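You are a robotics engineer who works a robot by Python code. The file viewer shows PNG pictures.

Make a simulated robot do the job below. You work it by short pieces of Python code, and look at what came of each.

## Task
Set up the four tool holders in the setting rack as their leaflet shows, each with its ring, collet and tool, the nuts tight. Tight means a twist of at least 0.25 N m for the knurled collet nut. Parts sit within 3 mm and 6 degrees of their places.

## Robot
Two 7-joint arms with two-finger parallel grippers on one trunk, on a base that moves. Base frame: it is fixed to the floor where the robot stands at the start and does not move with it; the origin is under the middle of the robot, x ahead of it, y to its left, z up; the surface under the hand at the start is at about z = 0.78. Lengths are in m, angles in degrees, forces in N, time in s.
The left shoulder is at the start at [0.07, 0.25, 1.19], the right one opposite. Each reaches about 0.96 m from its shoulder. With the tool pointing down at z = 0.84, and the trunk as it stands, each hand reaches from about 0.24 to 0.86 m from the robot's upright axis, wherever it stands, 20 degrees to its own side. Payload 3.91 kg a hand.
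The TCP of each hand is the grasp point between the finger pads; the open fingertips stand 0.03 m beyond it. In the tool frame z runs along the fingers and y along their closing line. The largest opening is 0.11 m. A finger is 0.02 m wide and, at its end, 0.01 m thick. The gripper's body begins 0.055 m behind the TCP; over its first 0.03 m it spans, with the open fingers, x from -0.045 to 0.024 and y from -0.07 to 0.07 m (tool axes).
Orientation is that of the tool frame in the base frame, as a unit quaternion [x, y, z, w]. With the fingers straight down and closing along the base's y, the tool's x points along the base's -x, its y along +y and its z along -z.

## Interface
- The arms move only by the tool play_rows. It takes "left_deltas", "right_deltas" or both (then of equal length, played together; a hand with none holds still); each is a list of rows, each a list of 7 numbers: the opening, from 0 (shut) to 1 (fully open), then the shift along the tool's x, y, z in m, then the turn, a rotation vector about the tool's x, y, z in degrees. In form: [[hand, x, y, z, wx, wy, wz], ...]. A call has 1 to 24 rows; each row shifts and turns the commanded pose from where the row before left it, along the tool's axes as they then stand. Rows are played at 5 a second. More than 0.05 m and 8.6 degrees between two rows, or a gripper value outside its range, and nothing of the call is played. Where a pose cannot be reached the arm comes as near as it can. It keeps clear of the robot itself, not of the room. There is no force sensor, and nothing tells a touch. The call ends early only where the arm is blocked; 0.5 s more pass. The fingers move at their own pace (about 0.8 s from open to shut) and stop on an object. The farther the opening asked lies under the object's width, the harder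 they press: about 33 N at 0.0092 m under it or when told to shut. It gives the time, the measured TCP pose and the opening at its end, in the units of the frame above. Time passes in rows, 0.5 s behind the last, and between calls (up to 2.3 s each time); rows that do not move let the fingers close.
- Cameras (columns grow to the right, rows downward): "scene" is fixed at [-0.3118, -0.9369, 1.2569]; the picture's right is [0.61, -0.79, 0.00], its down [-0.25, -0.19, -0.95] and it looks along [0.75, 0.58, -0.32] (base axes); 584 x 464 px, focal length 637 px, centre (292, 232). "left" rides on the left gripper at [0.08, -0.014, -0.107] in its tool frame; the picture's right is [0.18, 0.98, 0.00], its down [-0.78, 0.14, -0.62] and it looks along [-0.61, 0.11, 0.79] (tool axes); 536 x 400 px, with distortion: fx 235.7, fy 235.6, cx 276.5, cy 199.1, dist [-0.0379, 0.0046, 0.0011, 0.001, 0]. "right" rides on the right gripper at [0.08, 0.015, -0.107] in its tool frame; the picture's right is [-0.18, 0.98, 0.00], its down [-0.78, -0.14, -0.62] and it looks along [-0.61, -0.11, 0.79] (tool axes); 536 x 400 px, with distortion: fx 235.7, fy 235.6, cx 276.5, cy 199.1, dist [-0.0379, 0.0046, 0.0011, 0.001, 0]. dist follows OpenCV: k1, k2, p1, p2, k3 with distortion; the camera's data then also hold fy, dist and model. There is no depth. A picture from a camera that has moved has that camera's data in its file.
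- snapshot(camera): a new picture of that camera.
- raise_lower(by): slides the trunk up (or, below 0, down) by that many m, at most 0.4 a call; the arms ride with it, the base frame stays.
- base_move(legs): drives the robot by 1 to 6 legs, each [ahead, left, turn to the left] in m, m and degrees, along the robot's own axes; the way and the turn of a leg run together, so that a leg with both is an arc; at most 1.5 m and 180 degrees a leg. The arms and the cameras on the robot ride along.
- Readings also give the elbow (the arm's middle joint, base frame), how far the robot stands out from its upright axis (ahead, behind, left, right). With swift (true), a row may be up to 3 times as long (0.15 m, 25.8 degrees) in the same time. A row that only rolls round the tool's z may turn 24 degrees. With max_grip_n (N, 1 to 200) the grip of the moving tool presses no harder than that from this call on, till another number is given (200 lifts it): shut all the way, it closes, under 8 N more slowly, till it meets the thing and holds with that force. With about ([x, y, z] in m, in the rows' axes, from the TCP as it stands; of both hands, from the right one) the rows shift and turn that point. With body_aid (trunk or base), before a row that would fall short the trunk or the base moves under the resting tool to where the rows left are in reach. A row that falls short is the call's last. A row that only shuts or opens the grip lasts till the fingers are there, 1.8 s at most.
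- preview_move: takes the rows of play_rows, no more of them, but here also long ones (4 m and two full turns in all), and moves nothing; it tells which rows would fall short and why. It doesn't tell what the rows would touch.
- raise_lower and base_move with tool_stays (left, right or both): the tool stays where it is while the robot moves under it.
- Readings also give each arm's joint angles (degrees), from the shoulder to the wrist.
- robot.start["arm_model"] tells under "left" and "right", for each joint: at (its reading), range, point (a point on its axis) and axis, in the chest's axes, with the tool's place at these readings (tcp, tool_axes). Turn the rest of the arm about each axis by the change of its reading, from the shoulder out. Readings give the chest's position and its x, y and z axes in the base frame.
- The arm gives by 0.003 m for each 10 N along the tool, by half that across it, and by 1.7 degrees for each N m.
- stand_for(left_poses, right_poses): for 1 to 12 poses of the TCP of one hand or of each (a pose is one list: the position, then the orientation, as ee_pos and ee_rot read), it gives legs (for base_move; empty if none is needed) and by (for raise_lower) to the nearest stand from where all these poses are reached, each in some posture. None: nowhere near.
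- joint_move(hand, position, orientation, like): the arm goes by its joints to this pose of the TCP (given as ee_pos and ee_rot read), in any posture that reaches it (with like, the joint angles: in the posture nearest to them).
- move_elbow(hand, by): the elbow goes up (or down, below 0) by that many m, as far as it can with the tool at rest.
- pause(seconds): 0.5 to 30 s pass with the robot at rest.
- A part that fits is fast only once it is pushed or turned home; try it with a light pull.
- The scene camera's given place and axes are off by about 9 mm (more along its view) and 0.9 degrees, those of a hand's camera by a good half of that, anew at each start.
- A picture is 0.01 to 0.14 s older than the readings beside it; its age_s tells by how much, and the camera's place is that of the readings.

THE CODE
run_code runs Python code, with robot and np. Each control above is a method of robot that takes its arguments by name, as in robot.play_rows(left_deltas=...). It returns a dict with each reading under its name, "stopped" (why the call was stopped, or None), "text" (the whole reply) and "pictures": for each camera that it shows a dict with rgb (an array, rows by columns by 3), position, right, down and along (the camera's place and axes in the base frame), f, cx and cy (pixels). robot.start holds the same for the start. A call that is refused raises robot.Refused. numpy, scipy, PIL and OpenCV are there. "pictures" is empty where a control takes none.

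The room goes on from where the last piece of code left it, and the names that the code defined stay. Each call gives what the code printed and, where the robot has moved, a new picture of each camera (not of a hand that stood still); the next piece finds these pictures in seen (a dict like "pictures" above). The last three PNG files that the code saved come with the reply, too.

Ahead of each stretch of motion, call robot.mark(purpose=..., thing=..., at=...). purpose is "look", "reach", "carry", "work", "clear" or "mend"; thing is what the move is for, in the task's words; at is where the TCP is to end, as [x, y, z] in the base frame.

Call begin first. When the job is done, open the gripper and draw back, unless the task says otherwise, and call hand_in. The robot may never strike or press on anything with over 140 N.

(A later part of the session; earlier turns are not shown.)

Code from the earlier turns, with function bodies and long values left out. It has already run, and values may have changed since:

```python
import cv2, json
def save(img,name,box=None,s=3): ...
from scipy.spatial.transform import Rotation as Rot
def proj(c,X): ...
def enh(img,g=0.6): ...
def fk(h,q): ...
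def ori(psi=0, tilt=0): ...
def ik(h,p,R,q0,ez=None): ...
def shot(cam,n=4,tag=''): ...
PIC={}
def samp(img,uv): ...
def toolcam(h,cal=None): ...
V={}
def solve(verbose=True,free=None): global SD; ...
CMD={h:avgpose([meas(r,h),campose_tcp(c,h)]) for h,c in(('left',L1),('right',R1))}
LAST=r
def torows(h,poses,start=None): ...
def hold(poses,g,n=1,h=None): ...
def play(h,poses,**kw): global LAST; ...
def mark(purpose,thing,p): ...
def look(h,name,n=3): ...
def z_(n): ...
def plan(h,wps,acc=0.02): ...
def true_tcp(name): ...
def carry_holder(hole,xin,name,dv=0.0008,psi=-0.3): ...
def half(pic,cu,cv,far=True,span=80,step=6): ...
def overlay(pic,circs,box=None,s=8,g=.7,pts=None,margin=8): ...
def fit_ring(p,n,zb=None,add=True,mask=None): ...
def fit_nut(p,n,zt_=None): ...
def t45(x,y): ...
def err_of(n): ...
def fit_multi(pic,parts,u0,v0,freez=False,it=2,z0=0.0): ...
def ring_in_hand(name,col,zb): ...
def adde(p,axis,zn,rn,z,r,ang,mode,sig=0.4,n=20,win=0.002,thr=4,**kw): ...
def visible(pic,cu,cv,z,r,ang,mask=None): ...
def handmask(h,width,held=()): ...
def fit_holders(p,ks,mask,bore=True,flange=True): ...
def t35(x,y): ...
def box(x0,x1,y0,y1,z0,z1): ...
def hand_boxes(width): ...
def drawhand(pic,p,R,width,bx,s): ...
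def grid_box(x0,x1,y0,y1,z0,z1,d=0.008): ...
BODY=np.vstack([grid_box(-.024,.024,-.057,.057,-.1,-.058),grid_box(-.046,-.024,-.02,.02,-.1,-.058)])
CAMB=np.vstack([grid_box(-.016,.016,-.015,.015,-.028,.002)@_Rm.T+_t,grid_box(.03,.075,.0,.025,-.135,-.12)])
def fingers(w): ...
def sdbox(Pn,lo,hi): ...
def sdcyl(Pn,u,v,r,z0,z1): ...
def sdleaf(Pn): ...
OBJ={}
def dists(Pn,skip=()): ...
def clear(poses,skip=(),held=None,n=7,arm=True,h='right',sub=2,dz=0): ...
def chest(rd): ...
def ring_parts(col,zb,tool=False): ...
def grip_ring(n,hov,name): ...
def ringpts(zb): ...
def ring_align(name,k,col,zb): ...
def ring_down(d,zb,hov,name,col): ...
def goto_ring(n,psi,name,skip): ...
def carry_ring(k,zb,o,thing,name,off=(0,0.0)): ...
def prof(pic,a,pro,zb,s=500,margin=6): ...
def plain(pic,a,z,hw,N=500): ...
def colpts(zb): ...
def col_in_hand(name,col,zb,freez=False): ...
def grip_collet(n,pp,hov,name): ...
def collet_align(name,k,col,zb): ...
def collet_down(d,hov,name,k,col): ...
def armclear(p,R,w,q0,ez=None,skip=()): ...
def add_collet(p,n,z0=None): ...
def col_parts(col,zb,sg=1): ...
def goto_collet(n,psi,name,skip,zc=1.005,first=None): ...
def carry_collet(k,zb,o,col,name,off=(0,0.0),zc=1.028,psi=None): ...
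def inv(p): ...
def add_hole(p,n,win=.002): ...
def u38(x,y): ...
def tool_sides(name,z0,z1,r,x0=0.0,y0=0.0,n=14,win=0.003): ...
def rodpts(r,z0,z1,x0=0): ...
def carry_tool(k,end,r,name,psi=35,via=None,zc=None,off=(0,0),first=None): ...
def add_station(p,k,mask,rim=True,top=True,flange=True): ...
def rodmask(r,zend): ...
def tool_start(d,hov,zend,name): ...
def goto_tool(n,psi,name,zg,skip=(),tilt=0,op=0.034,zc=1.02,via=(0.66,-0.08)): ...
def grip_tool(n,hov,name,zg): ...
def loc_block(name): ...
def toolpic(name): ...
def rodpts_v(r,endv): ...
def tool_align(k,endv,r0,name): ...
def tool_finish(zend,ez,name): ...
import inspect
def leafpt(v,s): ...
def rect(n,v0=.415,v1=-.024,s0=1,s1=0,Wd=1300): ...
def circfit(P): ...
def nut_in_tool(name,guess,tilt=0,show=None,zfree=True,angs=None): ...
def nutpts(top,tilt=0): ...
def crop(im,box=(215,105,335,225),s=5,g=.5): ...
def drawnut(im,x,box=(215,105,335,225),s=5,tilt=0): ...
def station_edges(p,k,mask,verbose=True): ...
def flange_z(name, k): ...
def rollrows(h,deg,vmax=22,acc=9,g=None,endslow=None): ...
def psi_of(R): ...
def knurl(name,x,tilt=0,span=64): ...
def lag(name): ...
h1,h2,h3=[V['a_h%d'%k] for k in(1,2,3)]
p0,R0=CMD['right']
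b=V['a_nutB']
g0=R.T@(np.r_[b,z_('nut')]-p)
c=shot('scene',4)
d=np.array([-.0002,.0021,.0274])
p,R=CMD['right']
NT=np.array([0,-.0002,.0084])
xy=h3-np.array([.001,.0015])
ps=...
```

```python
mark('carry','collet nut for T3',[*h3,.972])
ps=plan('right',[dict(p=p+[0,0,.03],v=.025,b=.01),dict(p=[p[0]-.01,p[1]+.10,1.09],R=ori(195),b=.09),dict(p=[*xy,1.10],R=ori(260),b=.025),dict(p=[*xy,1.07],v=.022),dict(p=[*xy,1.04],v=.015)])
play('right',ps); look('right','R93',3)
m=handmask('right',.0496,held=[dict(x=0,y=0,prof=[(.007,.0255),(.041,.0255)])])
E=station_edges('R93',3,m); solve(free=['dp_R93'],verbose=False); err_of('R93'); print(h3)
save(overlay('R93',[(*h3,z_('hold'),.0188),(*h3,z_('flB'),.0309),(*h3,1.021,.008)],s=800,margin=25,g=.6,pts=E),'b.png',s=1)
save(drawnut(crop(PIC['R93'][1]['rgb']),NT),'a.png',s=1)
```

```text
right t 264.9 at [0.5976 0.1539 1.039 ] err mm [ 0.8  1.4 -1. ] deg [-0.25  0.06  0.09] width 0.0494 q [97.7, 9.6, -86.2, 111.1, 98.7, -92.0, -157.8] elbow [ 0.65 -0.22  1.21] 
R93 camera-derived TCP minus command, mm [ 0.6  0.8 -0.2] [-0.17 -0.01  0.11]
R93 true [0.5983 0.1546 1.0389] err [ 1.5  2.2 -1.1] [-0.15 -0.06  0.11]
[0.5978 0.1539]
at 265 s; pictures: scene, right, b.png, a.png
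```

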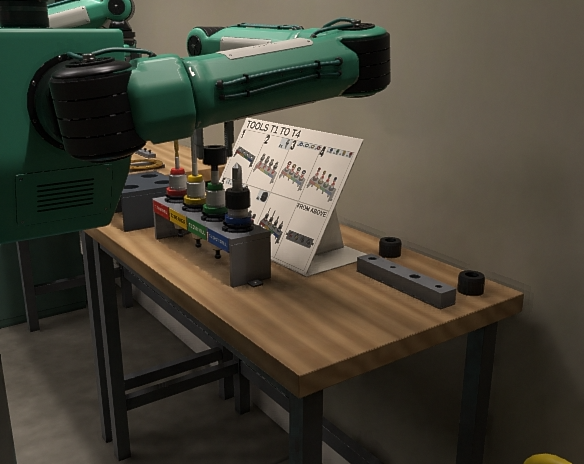

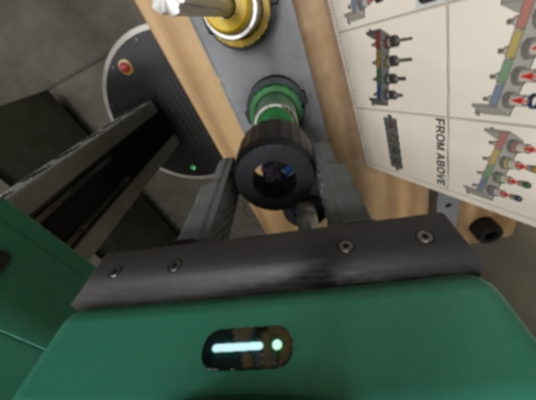

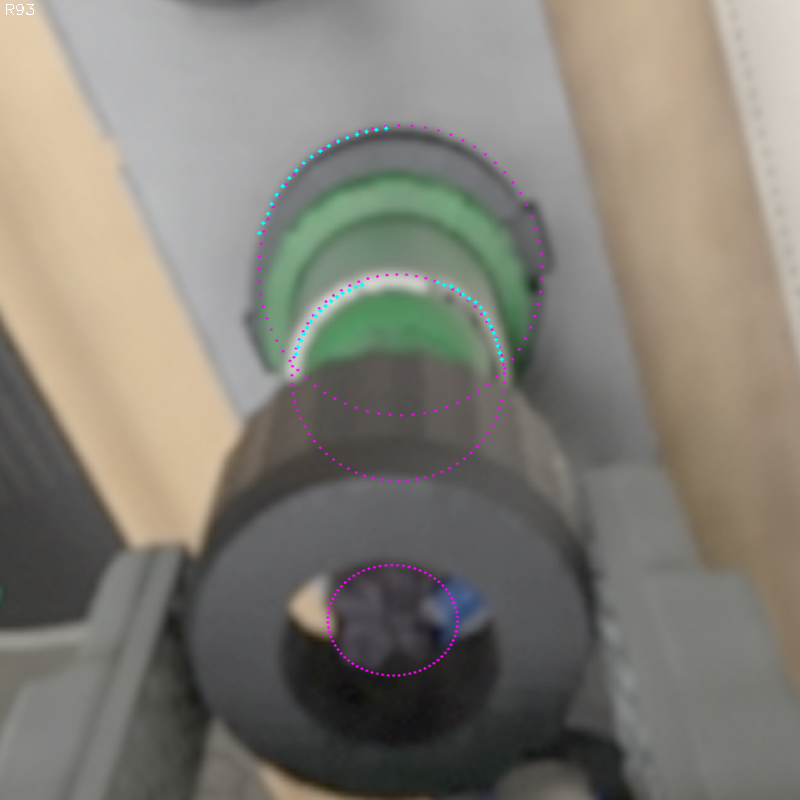

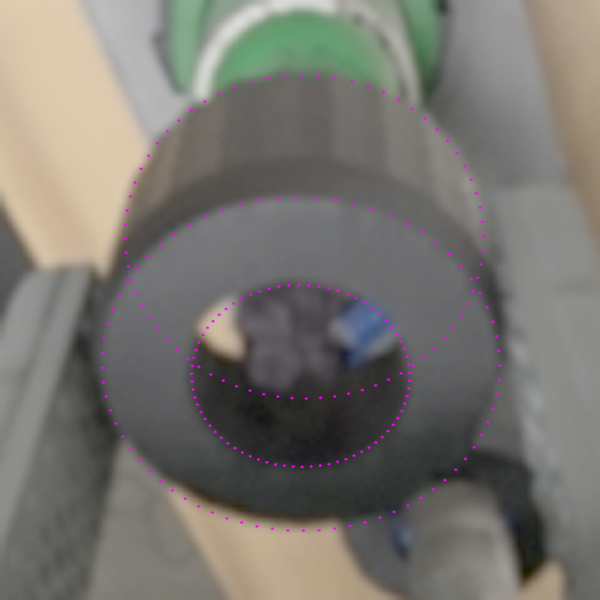

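```python
xy=xy+[-.0006,-.0006]
ps=plan('right',[dict(p=[*xy,.992],v=.016),dict(p=[*xy,.9705],v=.005)])
rd=play('right',ps); look('right','R94',3); flange_z('R94',3)
save(np.hstack([drawnut(crop(PIC[n][1]['rgb'],box=(215,70,335,240),s=5),x_,box=(215,70,335,240)) for n,x_ in(('R70',[.0006,-.0002,.0053]),('R94',NT))]),'a.png',s=1)
```

```text
right t 266.9 at [0.5957 0.1529 0.9712] err mm [-0.5  1.1  0.7] deg [-0.09  0.08  0.09] width 0.0494 q [92.3, 9.8, -92.0, 112.3, 91.3, -87.6, -157.3] elbow [ 0.66 -0.22  1.18] 
R94 camera-derived TCP minus command, mm [-1.1  2.1  2.1] [0.06 0.06 0.11]
R94 true [0.5976 0.1536 0.9715] err [1.4 1.8 1. ] [ 0.   -0.06  0.14]
at 267 s; pictures: scene, right, a.png
```

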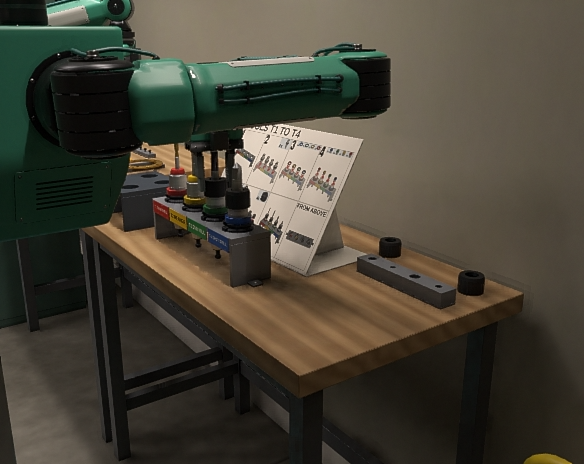

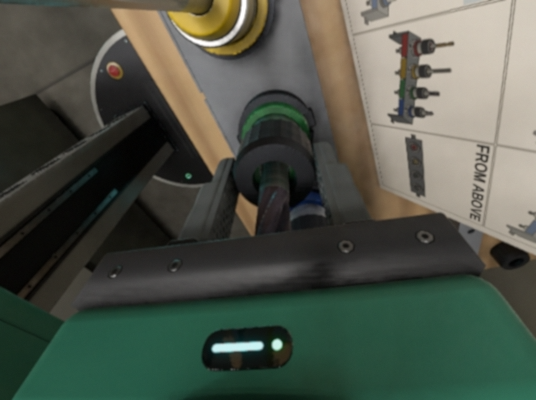

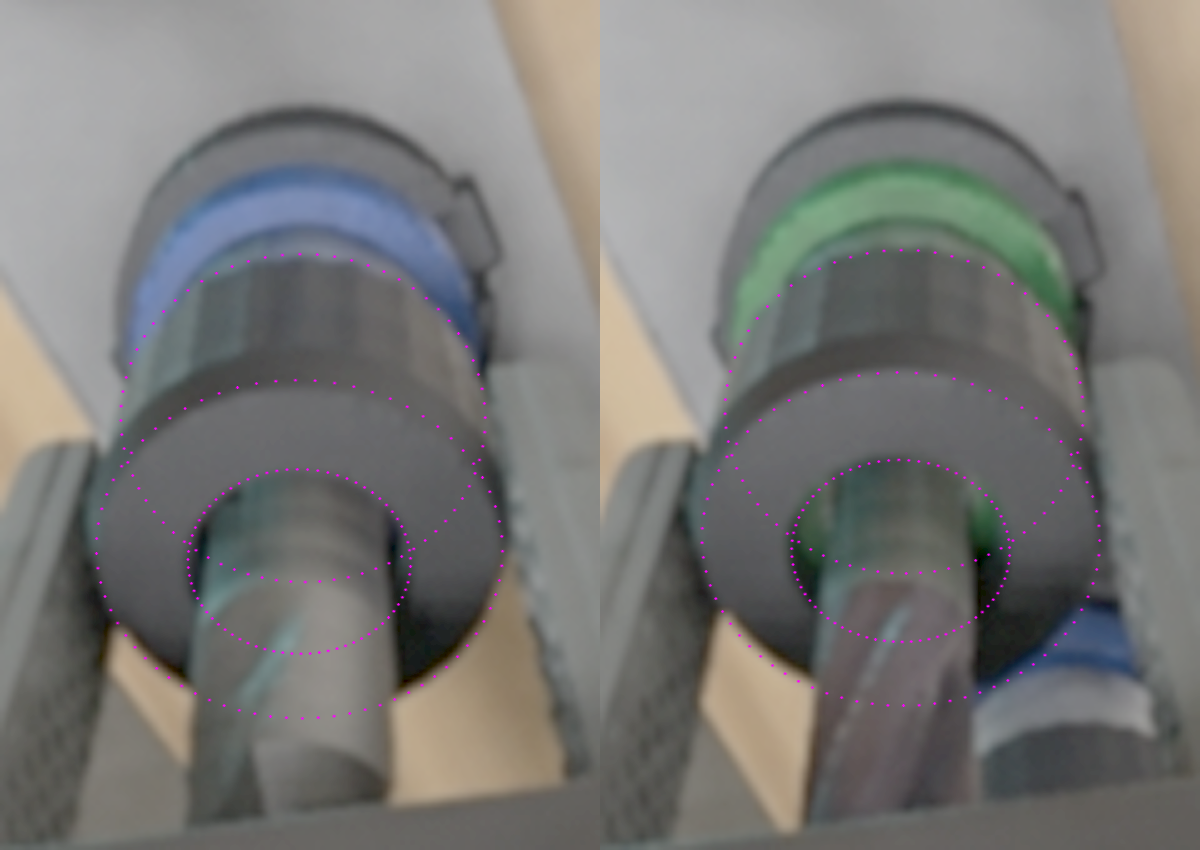

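```python
mark('work','collet nut on T3',[*h3,.970])
def back_and_grip(h,deg,z,gopen=.060):
    p,R=CMD[h]; q=np.array([p[0],p[1],z])
    ps=hold([],gopen,1,h)+[(q,Q,g) for _,Q,g in rollrows(h,-deg,vmax=23.5,acc=12,g=gopen)]
    ps=ps+[(ps[-1][0],ps[-1][1],.039/.11)]
    return ps
def stroke(h,deg,feed,vmax=22):
    return [(q+[0,0,-feed],Q,g) for q,Q,g in rollrows(h,deg,vmax=vmax)]
play('right',stroke('right',322,0)); look('right','R95',3); flange_z('R95',3); lag('R95')
ps=back_and_grip('right',322,.972); print([np.round(r,3) for r in torows('right',ps)[:3]])
```

```text
right t 270.7 at [0.5971 0.1525 0.9709] err mm [0.9 0.7 0.4] deg [ 0.11 -0.04 -0.1 ] width 0.0494 q [95.7, 9.7, -94.8, 112.4, 93.5, -84.0, 164.7] elbow [ 0.65 -0.21  1.2 ] 
R95 camera-derived TCP minus command, mm [ 0.2 -0.6  0.8] [ 0.23 -0.04 -0.06]
R95 true [0.597  0.1531 0.9707] err [0.8 1.3 0.2] [ 0.24 -0.05 -0.07]
R95 lag about the vertical, deg [-0.1  -0.06] -> N m -0.05
[array([0.545, 0.   , 0.   , 0.   , 0.   , 0.   , 0.   ]), array([ 0.545,  0.   ,  0.   , -0.001,  0.   ,  0.   , -7.965]), array([  0.545,   0.   ,   0.   ,   0.   ,   0.   ,   0.   , -19.343])]
at 271 s; pictures: scene, right
```

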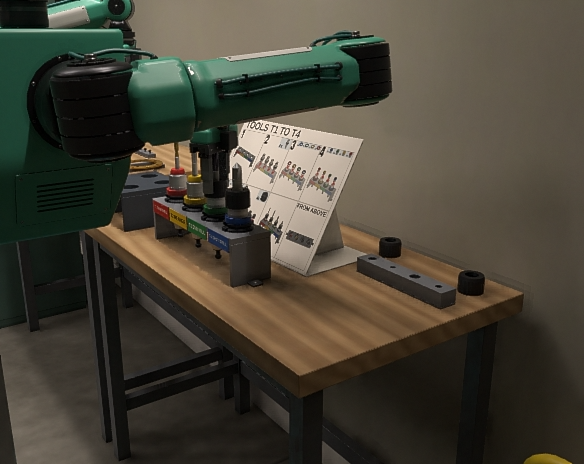

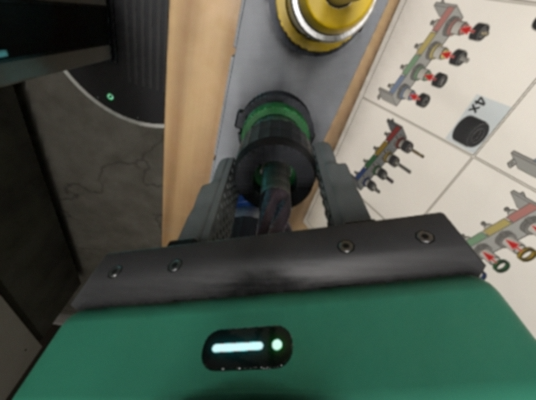

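```python
play('right',back_and_grip('right',322,.972)); look('right','R96',3)
play('right',stroke('right',322,.0018)); look('right','R97',3); flange_z('R97',3); lag('R97')
save(np.hstack([drawnut(crop(PIC[n][1]['rgb'],box=(215,70,335,240),s=5),NT,box=(215,70,335,240)) for n in('R94','R96','R95','R97')]),'a.png',s=.7)
```

```text
right t 275.2 at [0.5965 0.1527 0.9712] err mm [ 0.3  0.8 -0.8] deg [ 0.17 -0.15 -0.07] width 0.0482 q [92.2, 9.8, -91.5, 112.4, 91.3, -88.0, -157.1] elbow [ 0.66 -0.21  1.17] 
R96 camera-derived TCP minus command, mm [-0.5  0.8 -0.6] [ 0.19 -0.13 -0.03]
right t 279.1 at [0.5969 0.1526 0.9692] err mm [ 0.7  0.8 -1. ] deg [ 0.11 -0.04 -0.35] width 0.0482 q [95.8, 9.5, -95.2, 112.4, 93.5, -83.8, 165.0] elbow [ 0.66 -0.21  1.2 ] 
R97 camera-derived TCP minus command, mm [ 0.5  0.2 -1.2] [ 0.06 -0.   -0.39]
R97 true [0.5976 0.1537 0.9688] err [ 1.3  1.9 -1.4] [ 0.17 -0.06 -0.35]
R97 lag about the vertical, deg [-0.35 -0.39] -> N m -0.22
at 279 s; pictures: scene, a.png
```

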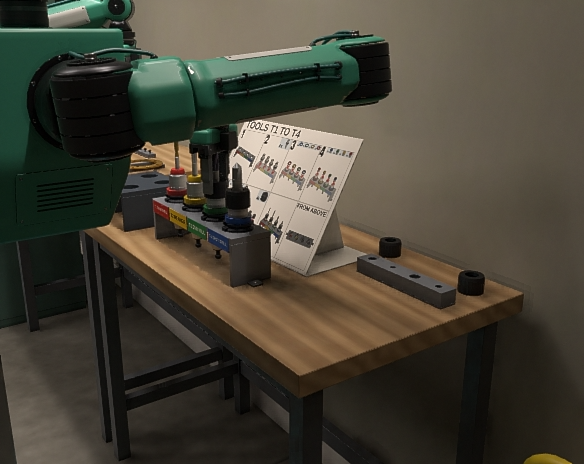

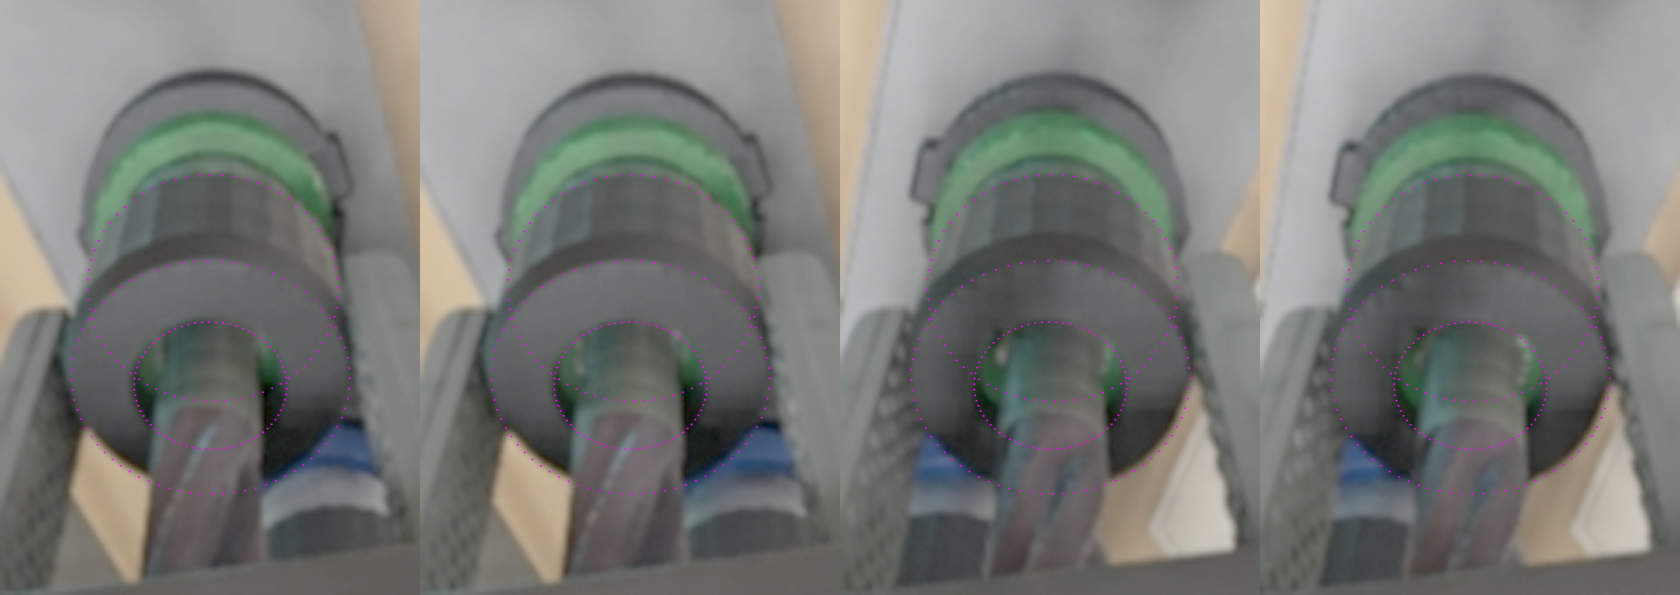

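```python
from scipy.ndimage import gaussian_filter
def prof(name,w=5):
    c=PIC[name][1]; tc=toolcam(PIC[name][0]); o=tc['position']
    th=np.radians(np.arange(8,50,.02)); out=0
    for y in np.linspace(-w,w,9)*1e-3/.13:
        X=np.stack([o[0]-np.sin(th)*.13,o[1]*(1-np.sin(th)*.13/o[0]*0)+0*th,o[2]+np.cos(th)*.13],1)
        # points in the plane through camera and tool axis
        dirxy=-o[:2]/np.linalg.norm(o[:2]); n=np.array([-dirxy[1],dirxy[0]])
        X=np.c_[o[:2]+np.outer(np.sin(th),dirxy)*.13+n*y*.13*.6,o[2]+np.cos(th)*.13]
        out=out+samp(c['rgb'],proj(tc,X))
    return np.degrees(th),out/9
import matplotlib; matplotlib.use('Agg')
import matplotlib.pyplot as plt
def plotprof(groups,fn='a.png'):
    fig,ax=plt.subplots(len(groups),1,figsize=(18,4*len(groups)),squeeze=False)
    for a_,g in zip(ax[:,0],groups):
        for n in g: t_,P=prof(n); a_.plot(t_,P[:,1],label=n)
        a_.legend(); a_.grid(); a_.set_xticks(np.arange(8,50,1))
    plt.tight_layout(); plt.savefig(fn,dpi=90); plt.close()
plotprof([('R94','R96'),('R95','R97'),('R70','R73','R74','R78','R83')])
```

```text
Traceback (most recent call last):
  File "code130", line 12, in <module>
    import matplotlib; matplotlib.use('Agg')
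    ^^^^^^^^^^^^^^^^^
ModuleNotFoundError: No module named 'matplotlib'
at 279 s; pictures: none, as the robot has not moved
```

```python
def plotprof(groups,fn='a.png',ch=1):
    ims=[]; cols=[(255,0,0),(0,150,0),(0,0,255),(200,0,200),(0,0,0),(255,140,0)]
    for g in groups:
        im=np.full((330,1700,3),255,np.uint8)
        for t_ in range(8,51): cv2.line(im,((t_-8)*40,0),((t_-8)*40,330),(220,220,220)); cv2.putText(im,str(t_),((t_-8)*40+2,325),0,.4,(0,0,0))
        for i,n in enumerate(g):
            t_,P=prof(n); y=P[:,ch]; cv2.polylines(im,[np.c_[(t_-8)*40*16,(310-y*1.9)*16].astype(np.int32)],False,cols[i],1,cv2.LINE_AA,4); cv2.putText(im,n,(1600,20+20*i),0,.6,cols[i])
        ims.append(im)
    save(np.vstack(ims),fn,s=1)
plotprof([('R94','R96'),('R95','R97'),('R70','R73','R78','R83')])
```

```text
at 279 s; pictures: a.png
```

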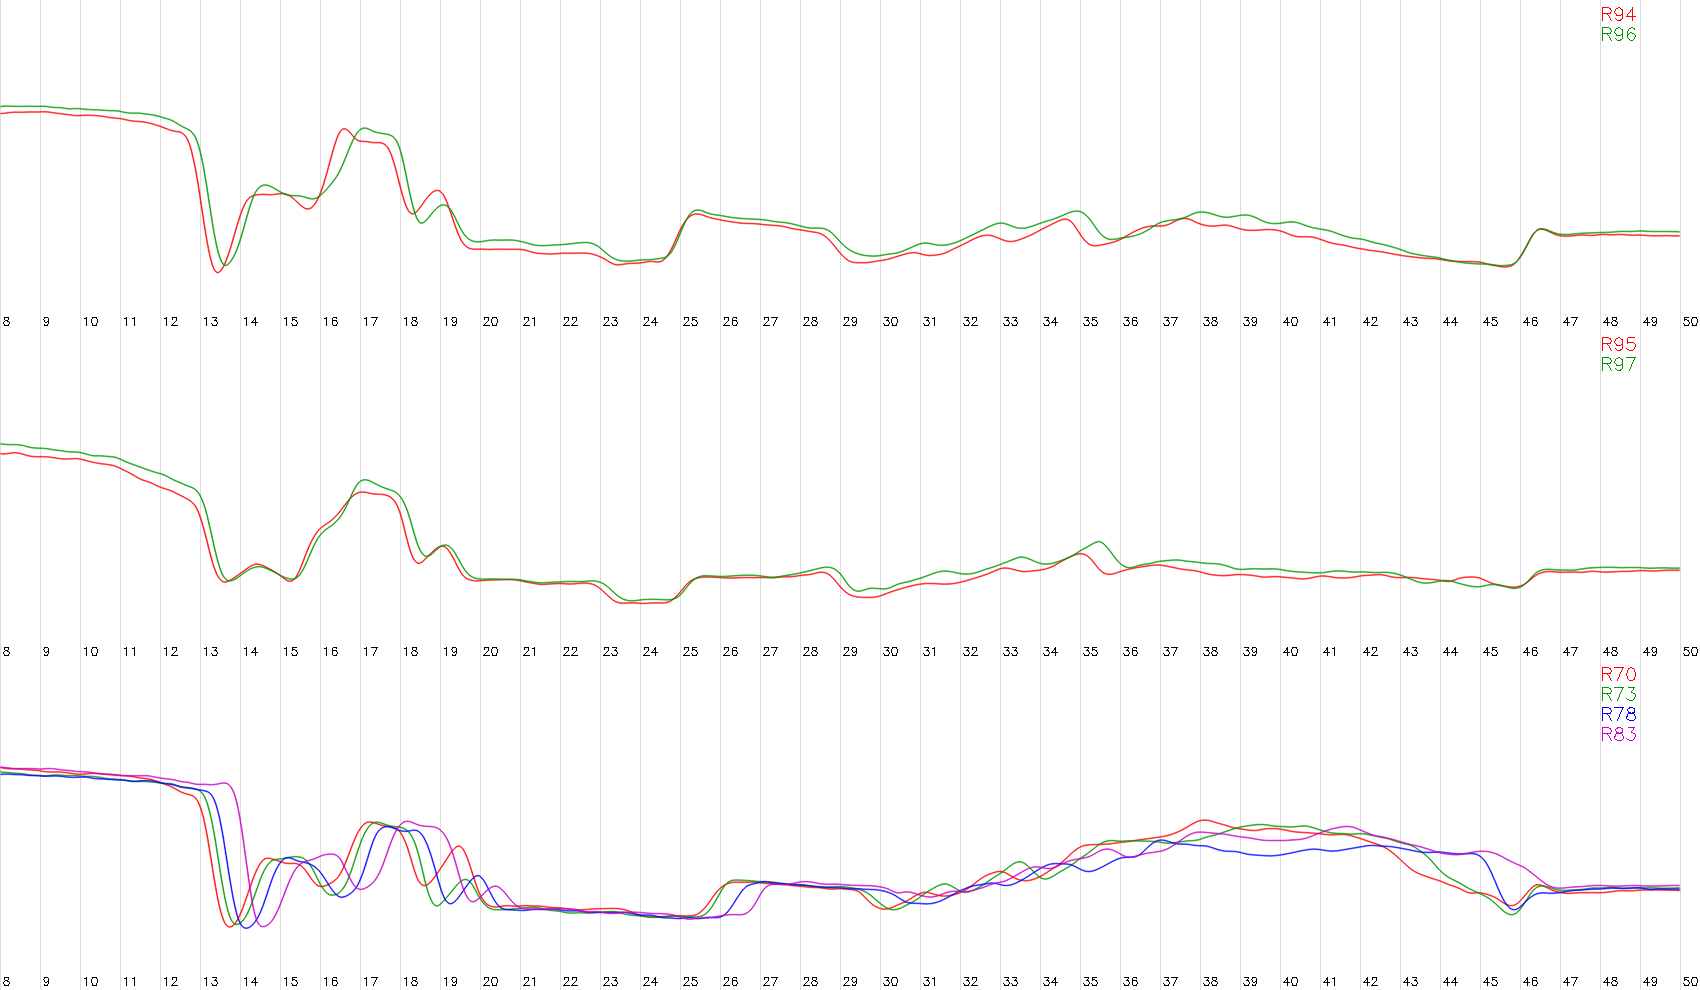

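```python
play('right',back_and_grip('right',322,.9715)); look('right','R98',2)
play('right',stroke('right',322,.0015)); look('right','R99',2); lag('R99')
play('right',back_and_grip('right',322,.9715)); look('right','R100',3)
play('right',stroke('right',180,.001)); look('right','R101',3); lag('R101'); flange_z('R101',3)
N5=np.array([0,-.0002,.010]); N6=np.array([0,-.0002,.011])
save(np.vstack([knurl(n,x_) for n,x_ in(('R98',N5),('R99',N5),('R100',N6),('R101',N6))]),'a.png',s=1.6)
save(np.hstack([drawnut(crop(PIC[n][1]['rgb'],box=(215,70,335,240),s=5),N6,box=(215,70,335,240)) for n in('R98','R100','R101')]),'b.png',s=.8)
```

```text
right t 283.6 at [0.5971 0.1527 0.9708] err mm [ 0.9  0.8 -0.7] deg [-0.01  0.16 -0.07] width 0.0489 q [90.6, 9.8, -90.0, 112.3, 90.6, -89.8, -157.2] elbow [ 0.66 -0.21  1.16] 
R98 camera-derived TCP minus command, mm [-0.2  1.9 -0.8] [ 0.02  0.14 -0.08]
right t 287.4 at [0.5968 0.1529 0.9676] err mm [ 0.5  1.  -2.4] deg [ 0.04  0.11 -0.26] width 0.0489 q [94.6, 9.7, -94.3, 112.4, 92.6, -84.8, 165.1] elbow [ 0.66 -0.21  1.19] 
R99 camera-derived TCP minus command, mm [ 1.1  0.5 -1.6] [ 0.1  -0.07 -0.31]
R99 lag about the vertical, deg [-0.26 -0.31] -> N m -0.17
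right t 291.9 at [0.5968 0.1517 0.9692] err mm [ 0.6 -0.1 -2.3] deg [-0.01  0.16 -0.07] width 0.0496 q [91.4, 9.7, -90.9, 112.2, 91.0, -88.9, -157.2] elbow [ 0.66 -0.22  1.17] 
R100 camera-derived TCP minus command, mm [ 0.9  1.2 -1.6] [-0.15  0.15 -0.03]
right t 294.5 at [0.5976 0.1512 0.9682] err mm [ 1.4 -0.6 -2.3] deg [0.32 0.02 0.44] width 0.0482 q [92.4, 9.8, -92.5, 112.5, 91.2, -86.9, 22.4] elbow [ 0.66 -0.22  1.18] 
R101 camera-derived TCP minus command, mm [ 1.9  1.1 -0.6] [0.24 0.08 0.43]
R101 lag about the vertical, deg [0.44 0.43] -> N m 0.26
R101 true [0.5972 0.1516 0.9689] err [ 1.  -0.3 -1.6] [0.25 0.08 0.45]
at 294 s; pictures: scene, right, a.png, b.png
```

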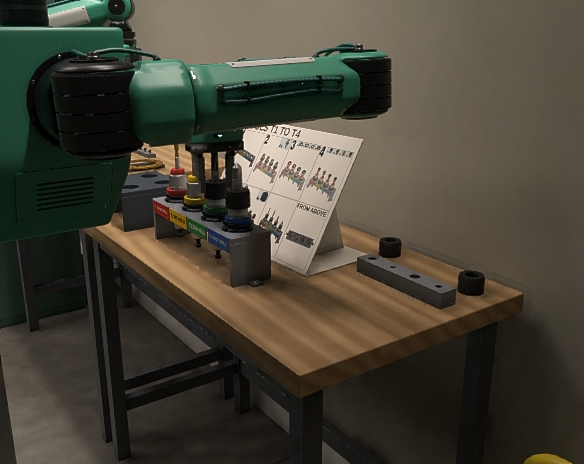

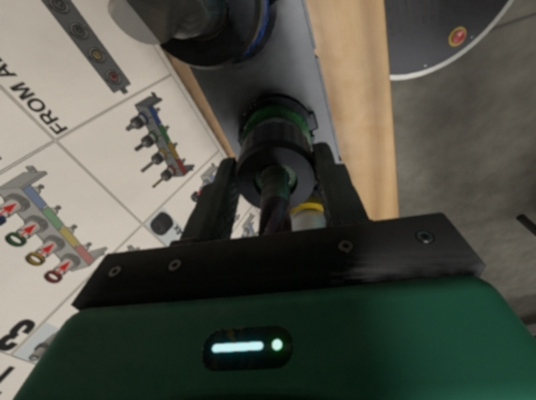

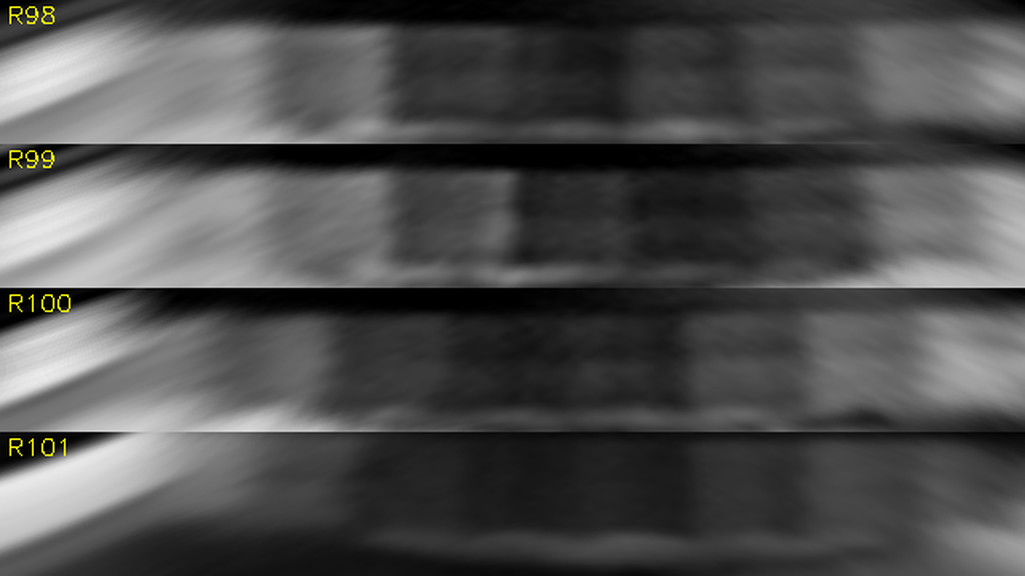

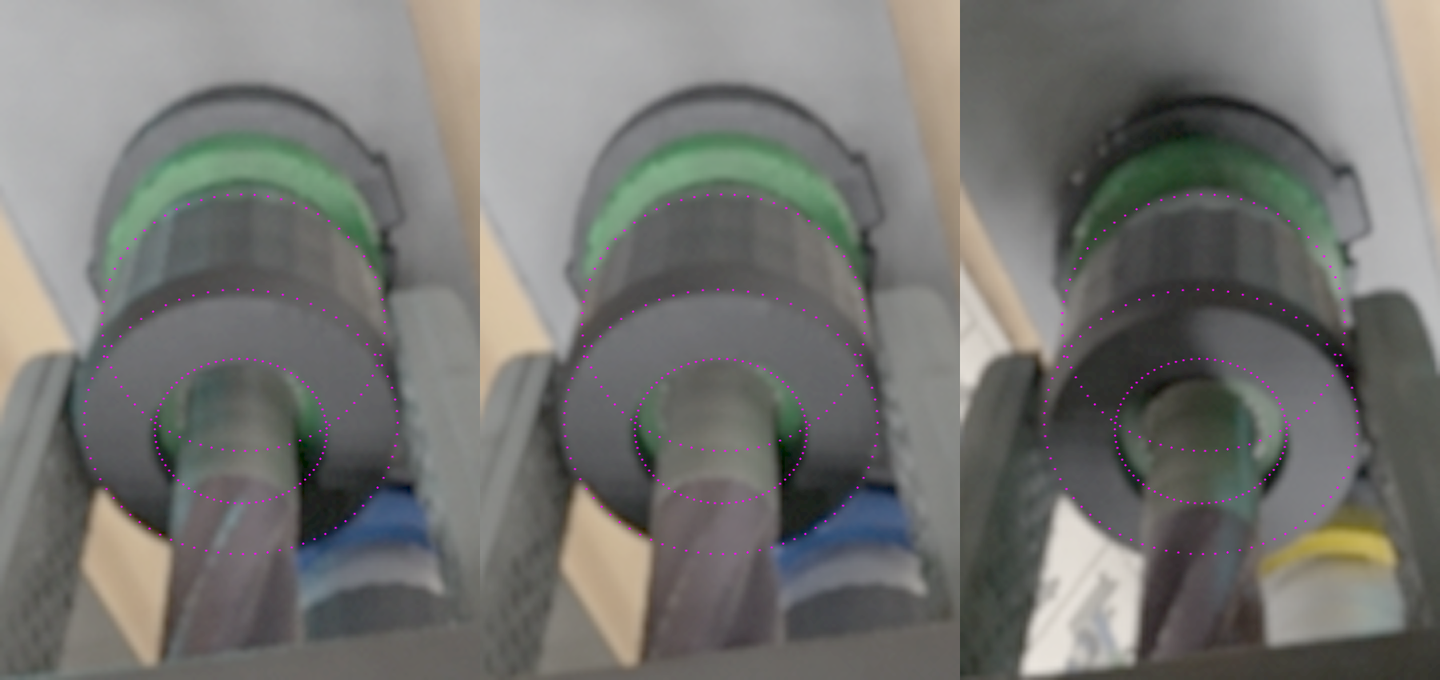

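```python
p,R=CMD['right']
rd=play('right',[(p,R@Rot.from_euler('z',a_,degrees=True).as_matrix(),0.0) for a_ in(4,10,16,22,28,33,36,37.5)]); look('right','R102',3); lag('R102')
N7=np.array([-.0028,-.0002,.011])
save(np.vstack([knurl(n,x_) for n,x_ in(('R100',N6),('R101',N7),('R102',N7))]),'a.png',s=1.6)
save(np.hstack([drawnut(crop(PIC[n][1]['rgb'],box=(215,70,335,240),s=5),N7,box=(215,70,335,240)) for n in('R101','R102')]),'b.png',s=.8)
```

```text
right t 296.4 at [0.5972 0.1535 0.9688] err mm [ 1.   1.7 -1.7] deg [-0.07  0.35  0.82] width 0.049 q [93.3, 9.6, -92.7, 112.2, 92.2, -86.7, 59.4] elbow [ 0.66 -0.22  1.18] 
R102 camera-derived TCP minus command, mm [ 0.8  0.5 -0.9] [-0.05  0.12  0.78]
R102 lag about the vertical, deg [0.82 0.78] -> N m 0.47
at 296 s; pictures: scene, right, a.png, b.png
```

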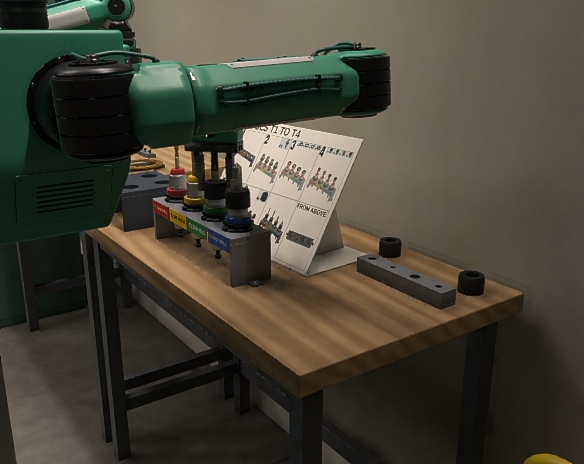

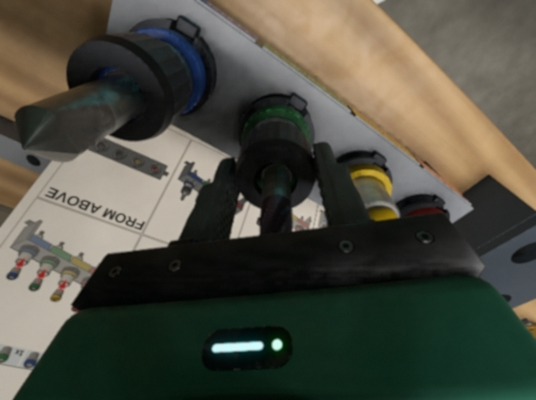

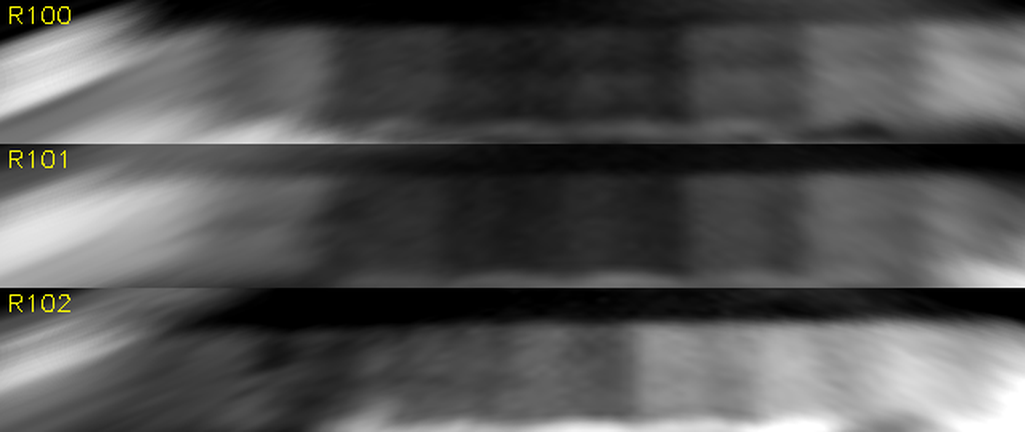

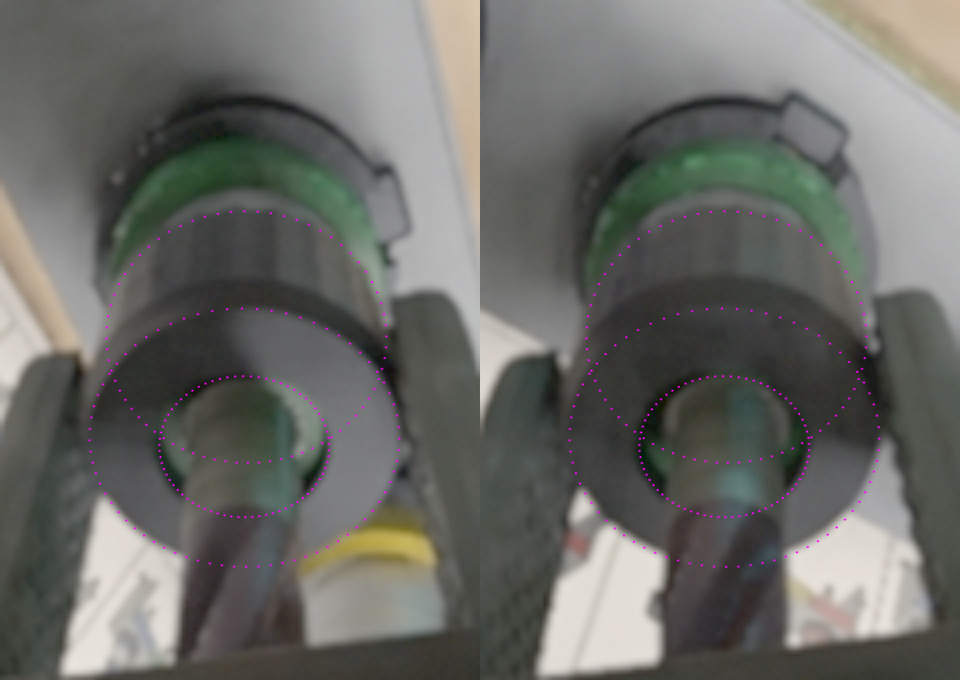

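```python
OBJ['N3']=(*h3,.025,.923,.958)
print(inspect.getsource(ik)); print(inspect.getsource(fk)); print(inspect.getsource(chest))
for h in('left','right'): print(h,[j['range'] for j in robot.start['arm_model'][h]['joints']] if 'joints' in robot.start['arm_model'][h] else robot.start['arm_model'][h])
print(LAST['text'])
```

```text
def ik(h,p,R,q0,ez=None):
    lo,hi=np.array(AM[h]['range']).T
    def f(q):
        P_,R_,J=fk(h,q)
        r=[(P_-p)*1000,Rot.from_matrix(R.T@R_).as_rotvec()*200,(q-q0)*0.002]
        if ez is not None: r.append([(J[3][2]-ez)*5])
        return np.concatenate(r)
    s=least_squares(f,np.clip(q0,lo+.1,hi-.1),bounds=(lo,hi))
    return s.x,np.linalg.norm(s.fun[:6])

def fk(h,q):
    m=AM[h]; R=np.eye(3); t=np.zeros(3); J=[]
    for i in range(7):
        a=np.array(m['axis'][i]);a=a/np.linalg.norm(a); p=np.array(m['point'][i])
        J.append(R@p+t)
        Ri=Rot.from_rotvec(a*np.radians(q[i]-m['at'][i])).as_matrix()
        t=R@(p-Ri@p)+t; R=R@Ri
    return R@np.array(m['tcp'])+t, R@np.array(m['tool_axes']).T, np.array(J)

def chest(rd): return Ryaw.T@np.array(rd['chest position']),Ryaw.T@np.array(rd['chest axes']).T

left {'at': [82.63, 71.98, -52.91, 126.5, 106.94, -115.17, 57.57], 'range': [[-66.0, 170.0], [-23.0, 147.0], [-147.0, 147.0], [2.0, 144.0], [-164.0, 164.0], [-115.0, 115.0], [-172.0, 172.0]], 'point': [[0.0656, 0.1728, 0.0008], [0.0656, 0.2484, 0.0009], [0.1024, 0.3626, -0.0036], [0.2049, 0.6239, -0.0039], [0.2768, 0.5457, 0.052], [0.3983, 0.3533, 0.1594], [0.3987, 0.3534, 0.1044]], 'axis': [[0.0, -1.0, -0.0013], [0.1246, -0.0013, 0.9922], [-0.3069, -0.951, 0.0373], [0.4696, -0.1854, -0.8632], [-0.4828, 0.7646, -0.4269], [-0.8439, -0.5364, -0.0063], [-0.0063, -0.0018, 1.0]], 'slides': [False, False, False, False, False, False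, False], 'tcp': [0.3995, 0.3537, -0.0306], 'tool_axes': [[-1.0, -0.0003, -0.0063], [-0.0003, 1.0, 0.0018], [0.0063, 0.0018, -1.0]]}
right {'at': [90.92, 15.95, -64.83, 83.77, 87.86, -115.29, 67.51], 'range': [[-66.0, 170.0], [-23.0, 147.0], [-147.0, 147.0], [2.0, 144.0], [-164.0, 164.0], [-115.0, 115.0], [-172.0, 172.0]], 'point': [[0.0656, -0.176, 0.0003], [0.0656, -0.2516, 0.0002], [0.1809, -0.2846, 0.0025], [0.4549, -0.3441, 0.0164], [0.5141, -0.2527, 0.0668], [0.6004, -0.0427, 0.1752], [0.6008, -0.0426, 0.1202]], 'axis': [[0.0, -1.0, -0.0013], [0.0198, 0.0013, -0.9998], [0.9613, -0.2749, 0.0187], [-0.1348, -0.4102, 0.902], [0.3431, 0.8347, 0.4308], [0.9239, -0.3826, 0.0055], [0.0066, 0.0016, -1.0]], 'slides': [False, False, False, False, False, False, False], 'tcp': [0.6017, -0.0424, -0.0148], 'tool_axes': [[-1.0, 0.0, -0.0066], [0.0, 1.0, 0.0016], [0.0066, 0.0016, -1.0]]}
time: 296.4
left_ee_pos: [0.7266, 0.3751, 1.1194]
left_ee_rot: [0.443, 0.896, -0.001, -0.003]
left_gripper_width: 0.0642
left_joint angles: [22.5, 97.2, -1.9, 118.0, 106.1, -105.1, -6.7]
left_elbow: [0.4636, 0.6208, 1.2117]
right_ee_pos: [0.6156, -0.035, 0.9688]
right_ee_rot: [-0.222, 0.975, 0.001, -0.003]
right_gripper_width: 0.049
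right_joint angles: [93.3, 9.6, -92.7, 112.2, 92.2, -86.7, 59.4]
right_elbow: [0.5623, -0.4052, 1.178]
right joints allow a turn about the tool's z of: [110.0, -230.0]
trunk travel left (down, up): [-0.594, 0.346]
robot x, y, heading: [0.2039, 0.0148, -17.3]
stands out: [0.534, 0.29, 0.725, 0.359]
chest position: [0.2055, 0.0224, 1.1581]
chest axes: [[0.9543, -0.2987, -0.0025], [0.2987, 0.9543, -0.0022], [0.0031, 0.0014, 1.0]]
at 296 s; pictures: none, as the robot has not moved
```

```python
cp,cR=chest(LAST); TT=25; NTt=np.array([.010,-.0002,.010])
def npose(axis,ztop,psi,t=None,nt=None):
    R=ori(psi,-(TT if t is None else t)); return np.r_[axis,ztop]-R@(NTt if nt is None else nt),R
def armclear2(h,p,R,w,q0,ez=None,skip=()):
    best={}
    def upd(part,Pn,rad):
        for k,d in dists(Pn,skip).items(): best[part+'-'+k]=float((d-rad).min())
    cam=CAMB*([1,1,1] if h=='right' else [1,-1,1])
    upd('body',p+BODY@R.T,0);upd('cam',p+cam@R.T,0);upd('fing',p+fingers(w)@R.T,0);upd('wrist',p+np.outer(np.linspace(-.125,-.19,6),R[:,2]),np.linspace(.035,.055,6))
    q,e=ik(h,cR.T@(p-cp),cR.T@R,q0,ez); J=fk(h,q)[2]@cR.T+cp; s=np.linspace(0,1,20)[:,None]
    upd('fore',J[3]+(J[5]-J[3])*s,np.linspace(.075,.045,20))
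    return sorted(best.items(),key=lambda kv:kv[1]),q,e,J
def sweep(h,k,psis,q0,ez=1.2):
    q=np.array(q0,float)
    for psi in psis:
        p,R=npose(V['a_h%d'%k],.958,psi); b_,q,e,J=armclear2(h,p,R,.060,q,ez,skip=('C%d'%k,'H%d'%k,'F%d'%k,'N%d'%k))
        print(h,k,psi,q.round(0),'e%.1f'%e,'elb',J[3].round(2),[(n,round(d*1000)) for n,d in b_ if n not in('fing-T%d'%k,)][:3])
OBJ['N1']=(*h1,.025,.923,.963); OBJ['N2']=(*h2,.025,.923,.963)
sweep('right',2,[50,45,40,35,20,0,-20,-35,-40,-45,-50],[93,0,-92,100,92,-87,60])
sweep('right',2,[230,225,220,215,200,180,160,145,140,135,130],[93,0,-92,100,92,-87,-110])
sweep('left',1,[-45,-40,-35,0,40,80,120,150,180,200,215,220],[22,70,-2,130,100,-100,-6])
sweep('right',1,[-45,-40,-35,0,40,80,120,150,180,200,215,220],[93,0,-92,100,92,-87,130])
```

```text
right 2 50 [ 118.  -23. -125.   77.  145.  -80.   24.] e0.1 elb [0.58 0.01 1.32] [('body-T1', -5), ('body-T2', 9), ('fing-N1', 17)]
right 2 45 [ 119.  -23. -126.   77.  148.  -79.   26.] e0.1 elb [0.58 0.01 1.33] [('body-T1', 0), ('body-T2', 9), ('fing-N1', 15)]
right 2 40 [ 120.  -23. -128.   77.  152.  -77.   29.] e0.1 elb [0.57 0.01 1.33] [('body-T1', 6), ('body-T2', 9), ('fing-N1', 13)]
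right 2 35 [ 121.  -23. -129.   77.  155.  -75.   31.] e0.0 elb [0.57 0.   1.34] [('body-T2', 9), ('body-T1', 10), ('fing-N1', 12)]
right 2 20 [ 124.  -22. -133.   79.  164.  -70.   39.] e0.0 elb [ 0.57 -0.    1.35] [('body-T2', 9), ('fing-N1', 14), ('body-T1', 21)]
right 2 0 [ 122.  -17. -131.   84.  164.  -63.   57.] e0.0 elb [ 0.58 -0.04  1.35] [('body-T2', 9), ('fing-N1', 19), ('fing-N3', 20)]
right 2 -20 [ 122.  -12. -130.   90.  164.  -54.   75.] e0.0 elb [ 0.59 -0.07  1.36] [('body-T2', 9), ('fing-N3', 15), ('body-T3', 20)]
right 2 -35 [ 123.   -9. -130.   95.  164.  -45.   88.] e0.0 elb [ 0.59 -0.09  1.36] [('body-T3', 9), ('body-T2', 9), ('fing-N3', 14)]
right 2 -40 [ 124.   -8. -130.   96.  164.  -42.   92.] e0.0 elb [ 0.59 -0.09  1.37] [('body-T3', 4), ('body-T2', 9), ('fing-N3', 15)]
right 2 -45 [ 125.   -8. -131.   98.  164.  -39.   97.] e0.0 elb [ 0.59 -0.1   1.37] [('body-T3', -1), ('body-T2', 9), ('fing-T3', 15)]
right 2 -50 [ 125.   -8. -131.  100.  164.  -36.  102.] e0.0 elb [ 0.58 -0.1   1.38] [('body-T3', -3), ('body-T2', 9), ('fing-T3', 15)]
right 2 230 [ 147.  -23. -134.  116.   92.   -8.  -96.] e0.0 elb [0.46 0.   1.46] [('body-T3', -3), ('body-T2', 9), ('fing-T3', 15)]
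right 2 225 [ 147.  -23. -133.  116.   91.  -12.  -90.] e0.0 elb [0.46 0.   1.45] [('body-T3', -2), ('body-T2', 9), ('fing-T3', 15)]
right 2 220 [ 146.  -23. -132.  116.   91.  -15.  -85.] e0.0 elb [0.47 0.   1.45] [('body-T3', 3), ('body-T2', 9), ('fing-N3', 15)]
right 2 215 [ 146.  -23. -130.  115.   92.  -19.  -82.] e0.0 elb [0.47 0.   1.45] [('body-T3', 8), ('body-T2', 9), ('fing-N3', 13)]
right 2 200 [ 143.  -23. -127.  113.   96.  -30.  -72.] e0.0 elb [0.48 0.   1.44] [('body-T2', 9), ('fing-N3', 14), ('body-T3', 19)]
right 2 180 [ 138.  -23. -122.  109.  101.  -45.  -59.] e0.0 elb [0.51 0.01 1.42] [('body-T2', 9), ('fing-N1', 19), ('fing-N3', 20)]
right 2 160 [ 131.  -23. -119.  103.  105.  -60.  -46.] e0.0 elb [0.53 0.01 1.39] [('body-T2', 9), ('fing-N1', 14), ('body-T1', 22)]
right 2 145 [ 126.  -23. -117.   98.  107.  -69.  -36.] e0.1 elb [0.55 0.01 1.36] [('body-T2', 9), ('body-T1', 11), ('fing-N1', 12)]
right 2 140 [ 124.  -23. -116.   96.  108.  -72.  -33.] e0.1 elb [0.56 0.01 1.35] [('body-T1', 6), ('body-T2', 9), ('fing-N1', 13)]
right 2 135 [ 123.  -23. -116.   95.  109.  -75.  -29.] e0.1 elb [0.56 0.01 1.35] [('body-T1', 1), ('body-T2', 9), ('fing-N1', 15)]
right 2 130 [ 121.  -23. -115.   93.  110.  -77.  -26.] e0.1 elb [0.57 0.01 1.34] [('body-T1', -5), ('body-T2', 9), ('fing-N1', 17)]
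left 1 -45 [ 132.   27. -147.  121.  122.  -70.   15.] e0.0 elb [0.53 0.5  1.39] [('body-T2', 0), ('body-T1', 10), ('fing-N2', 15)]
left 1 -40 [ 132.   28. -147.  120.  123.  -70.   18.] e0.0 elb [0.53 0.51 1.38] [('body-T2', 5), ('body-T1', 10), ('fing-N2', 13)]
left 1 -35 [ 131.   29. -147.  119.  125.  -70.   21.] e0.0 elb [0.53 0.52 1.38] [('body-T2', 10), ('body-T1', 10), ('fing-N2', 12)]
left 1 0 [ 130.   38. -147.  117.  132.  -69.   45.] e0.0 elb [0.51 0.57 1.35] [('body-T1', 10), ('fing-N2', 19), ('body-T2', 30)]
left 1 40 [ 132.   51. -147.  120.  132.  -62.   78.] e0.0 elb [0.46 0.64 1.32] [('body-T1', 10), ('wrist-T1', 32), ('fing-N2', 32)]
left 1 80 [ 135.   64. -147.  128.  118.  -52.  121.] e0.0 elb [0.39 0.69 1.28] [('body-T1', 10), ('wrist-T1', 32), ('cam-T1', 48)]
left 1 120 [ 137.   73. -147.  137.   96.  -48.  172.] e12.4 elb [0.35 0.71 1.24] [('body-T1', 10), ('wrist-T1', 32), ('fing-N2', 45)]
left 1 150 [ 137.   84. -147.  134.  102.  -48.  172.] e94.1 elb [0.3  0.73 1.19] [('body-T1', 10), ('fing-N2', 27), ('wrist-T1', 32)]
left 1 180 [ 129.   86. -147.  129.  114.  -35.  172.] e174.7 elb [0.29 0.73 1.17] [('body-T1', 10), ('fing-N2', 19), ('body-T2', 29)]
left 1 200 [ 100.   67. -147.  144.  164.   62.  134.] e161.6 elb [0.42 0.7  1.17] [('body-T1', 10), ('fing-N2', 14), ('body-T2', 20)]
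left 1 215 [  98.   63. -147.  144.  164.   70.  146.] e175.9 elb [0.44 0.69 1.17] [('body-T2', 9), ('body-T1', 10), ('fing-N2', 12)]
left 1 220 [  97.   62. -147.  144.  164.   73.  150.] e181.2 elb [0.45 0.68 1.17] [('body-T2', 5), ('body-T1', 10), ('fing-N2', 13)]
right 1 -45 [ 121.  -18. -127.   84.  164.  -44.  102.] e0.0 elb [ 0.58 -0.03  1.34] [('body-T2', 0), ('body-T1', 10), ('fing-N2', 15)]
right 1 -40 [ 120.  -18. -127.   82.  164.  -47.   97.] e0.0 elb [ 0.58 -0.02  1.34] [('body-T2', 5), ('body-T1', 10), ('fing-N2', 13)]
right 1 -35 [ 119.  -19. -127.   80.  164.  -51.   92.] e0.0 elb [ 0.59 -0.02  1.33] [('body-T2', 10), ('body-T1', 10), ('fing-N2', 12)]
right 1 0 [ 111.  -23. -121.   67.  152.  -73.   67.] e0.1 elb [0.6  0.01 1.28] [('body-T1', 10), ('fing-N2', 19), ('body-T2', 30)]
right 1 40 [  87.  -23.  -90.   62.  105. -104.   47.] e13.9 elb [0.61 0.01 1.14] [('body-T1', 10), ('wrist-T1', 32), ('fing-N2', 32)]
right 1 80 [  88.  -23.  -90.   70.   93. -108.   14.] e35.0 elb [0.62 0.01 1.14] [('body-T1', 10), ('wrist-T1', 32), ('fore-T2', 36)]
right 1 120 [  87.  -23.  -90.   79.   78. -108.  -20.] e30.2 elb [0.61 0.01 1.14] [('body-T1', 10), ('wrist-T1', 32), ('fore-T2', 34)]
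right 1 150 [  86.  -23.  -90.   85.   68. -107.  -45.] e10.1 elb [0.61 0.01 1.13] [('body-T1', 10), ('fing-N2', 27), ('wrist-T1', 32)]
right 1 180 [ 112.  -23. -107.   93.   87.  -74.  -63.] e0.1 elb [0.59 0.01 1.29] [('body-T1', 10), ('fing-N2', 19), ('body-T2', 29)]
right 1 200 [ 124.  -23. -115.   98.   92.  -53.  -78.] e0.1 elb [0.56 0.01 1.35] [('body-T1', 10), ('fing-N2', 14), ('body-T2', 20)]
right 1 215 [ 130.  -23. -120.  101.   95.  -39.  -91.] e0.0 elb [0.54 0.01 1.38] [('body-T2', 9), ('body-T1', 10), ('fing-N2', 12)]
right 1 220 [ 132.  -23. -121.  102.   96.  -35.  -97.] e0.0 elb [0.53 0.01 1.39] [('body-T2', 5), ('body-T1', 10), ('fing-N2', 13)]
at 296 s; pictures: none, as the robot has not moved
```

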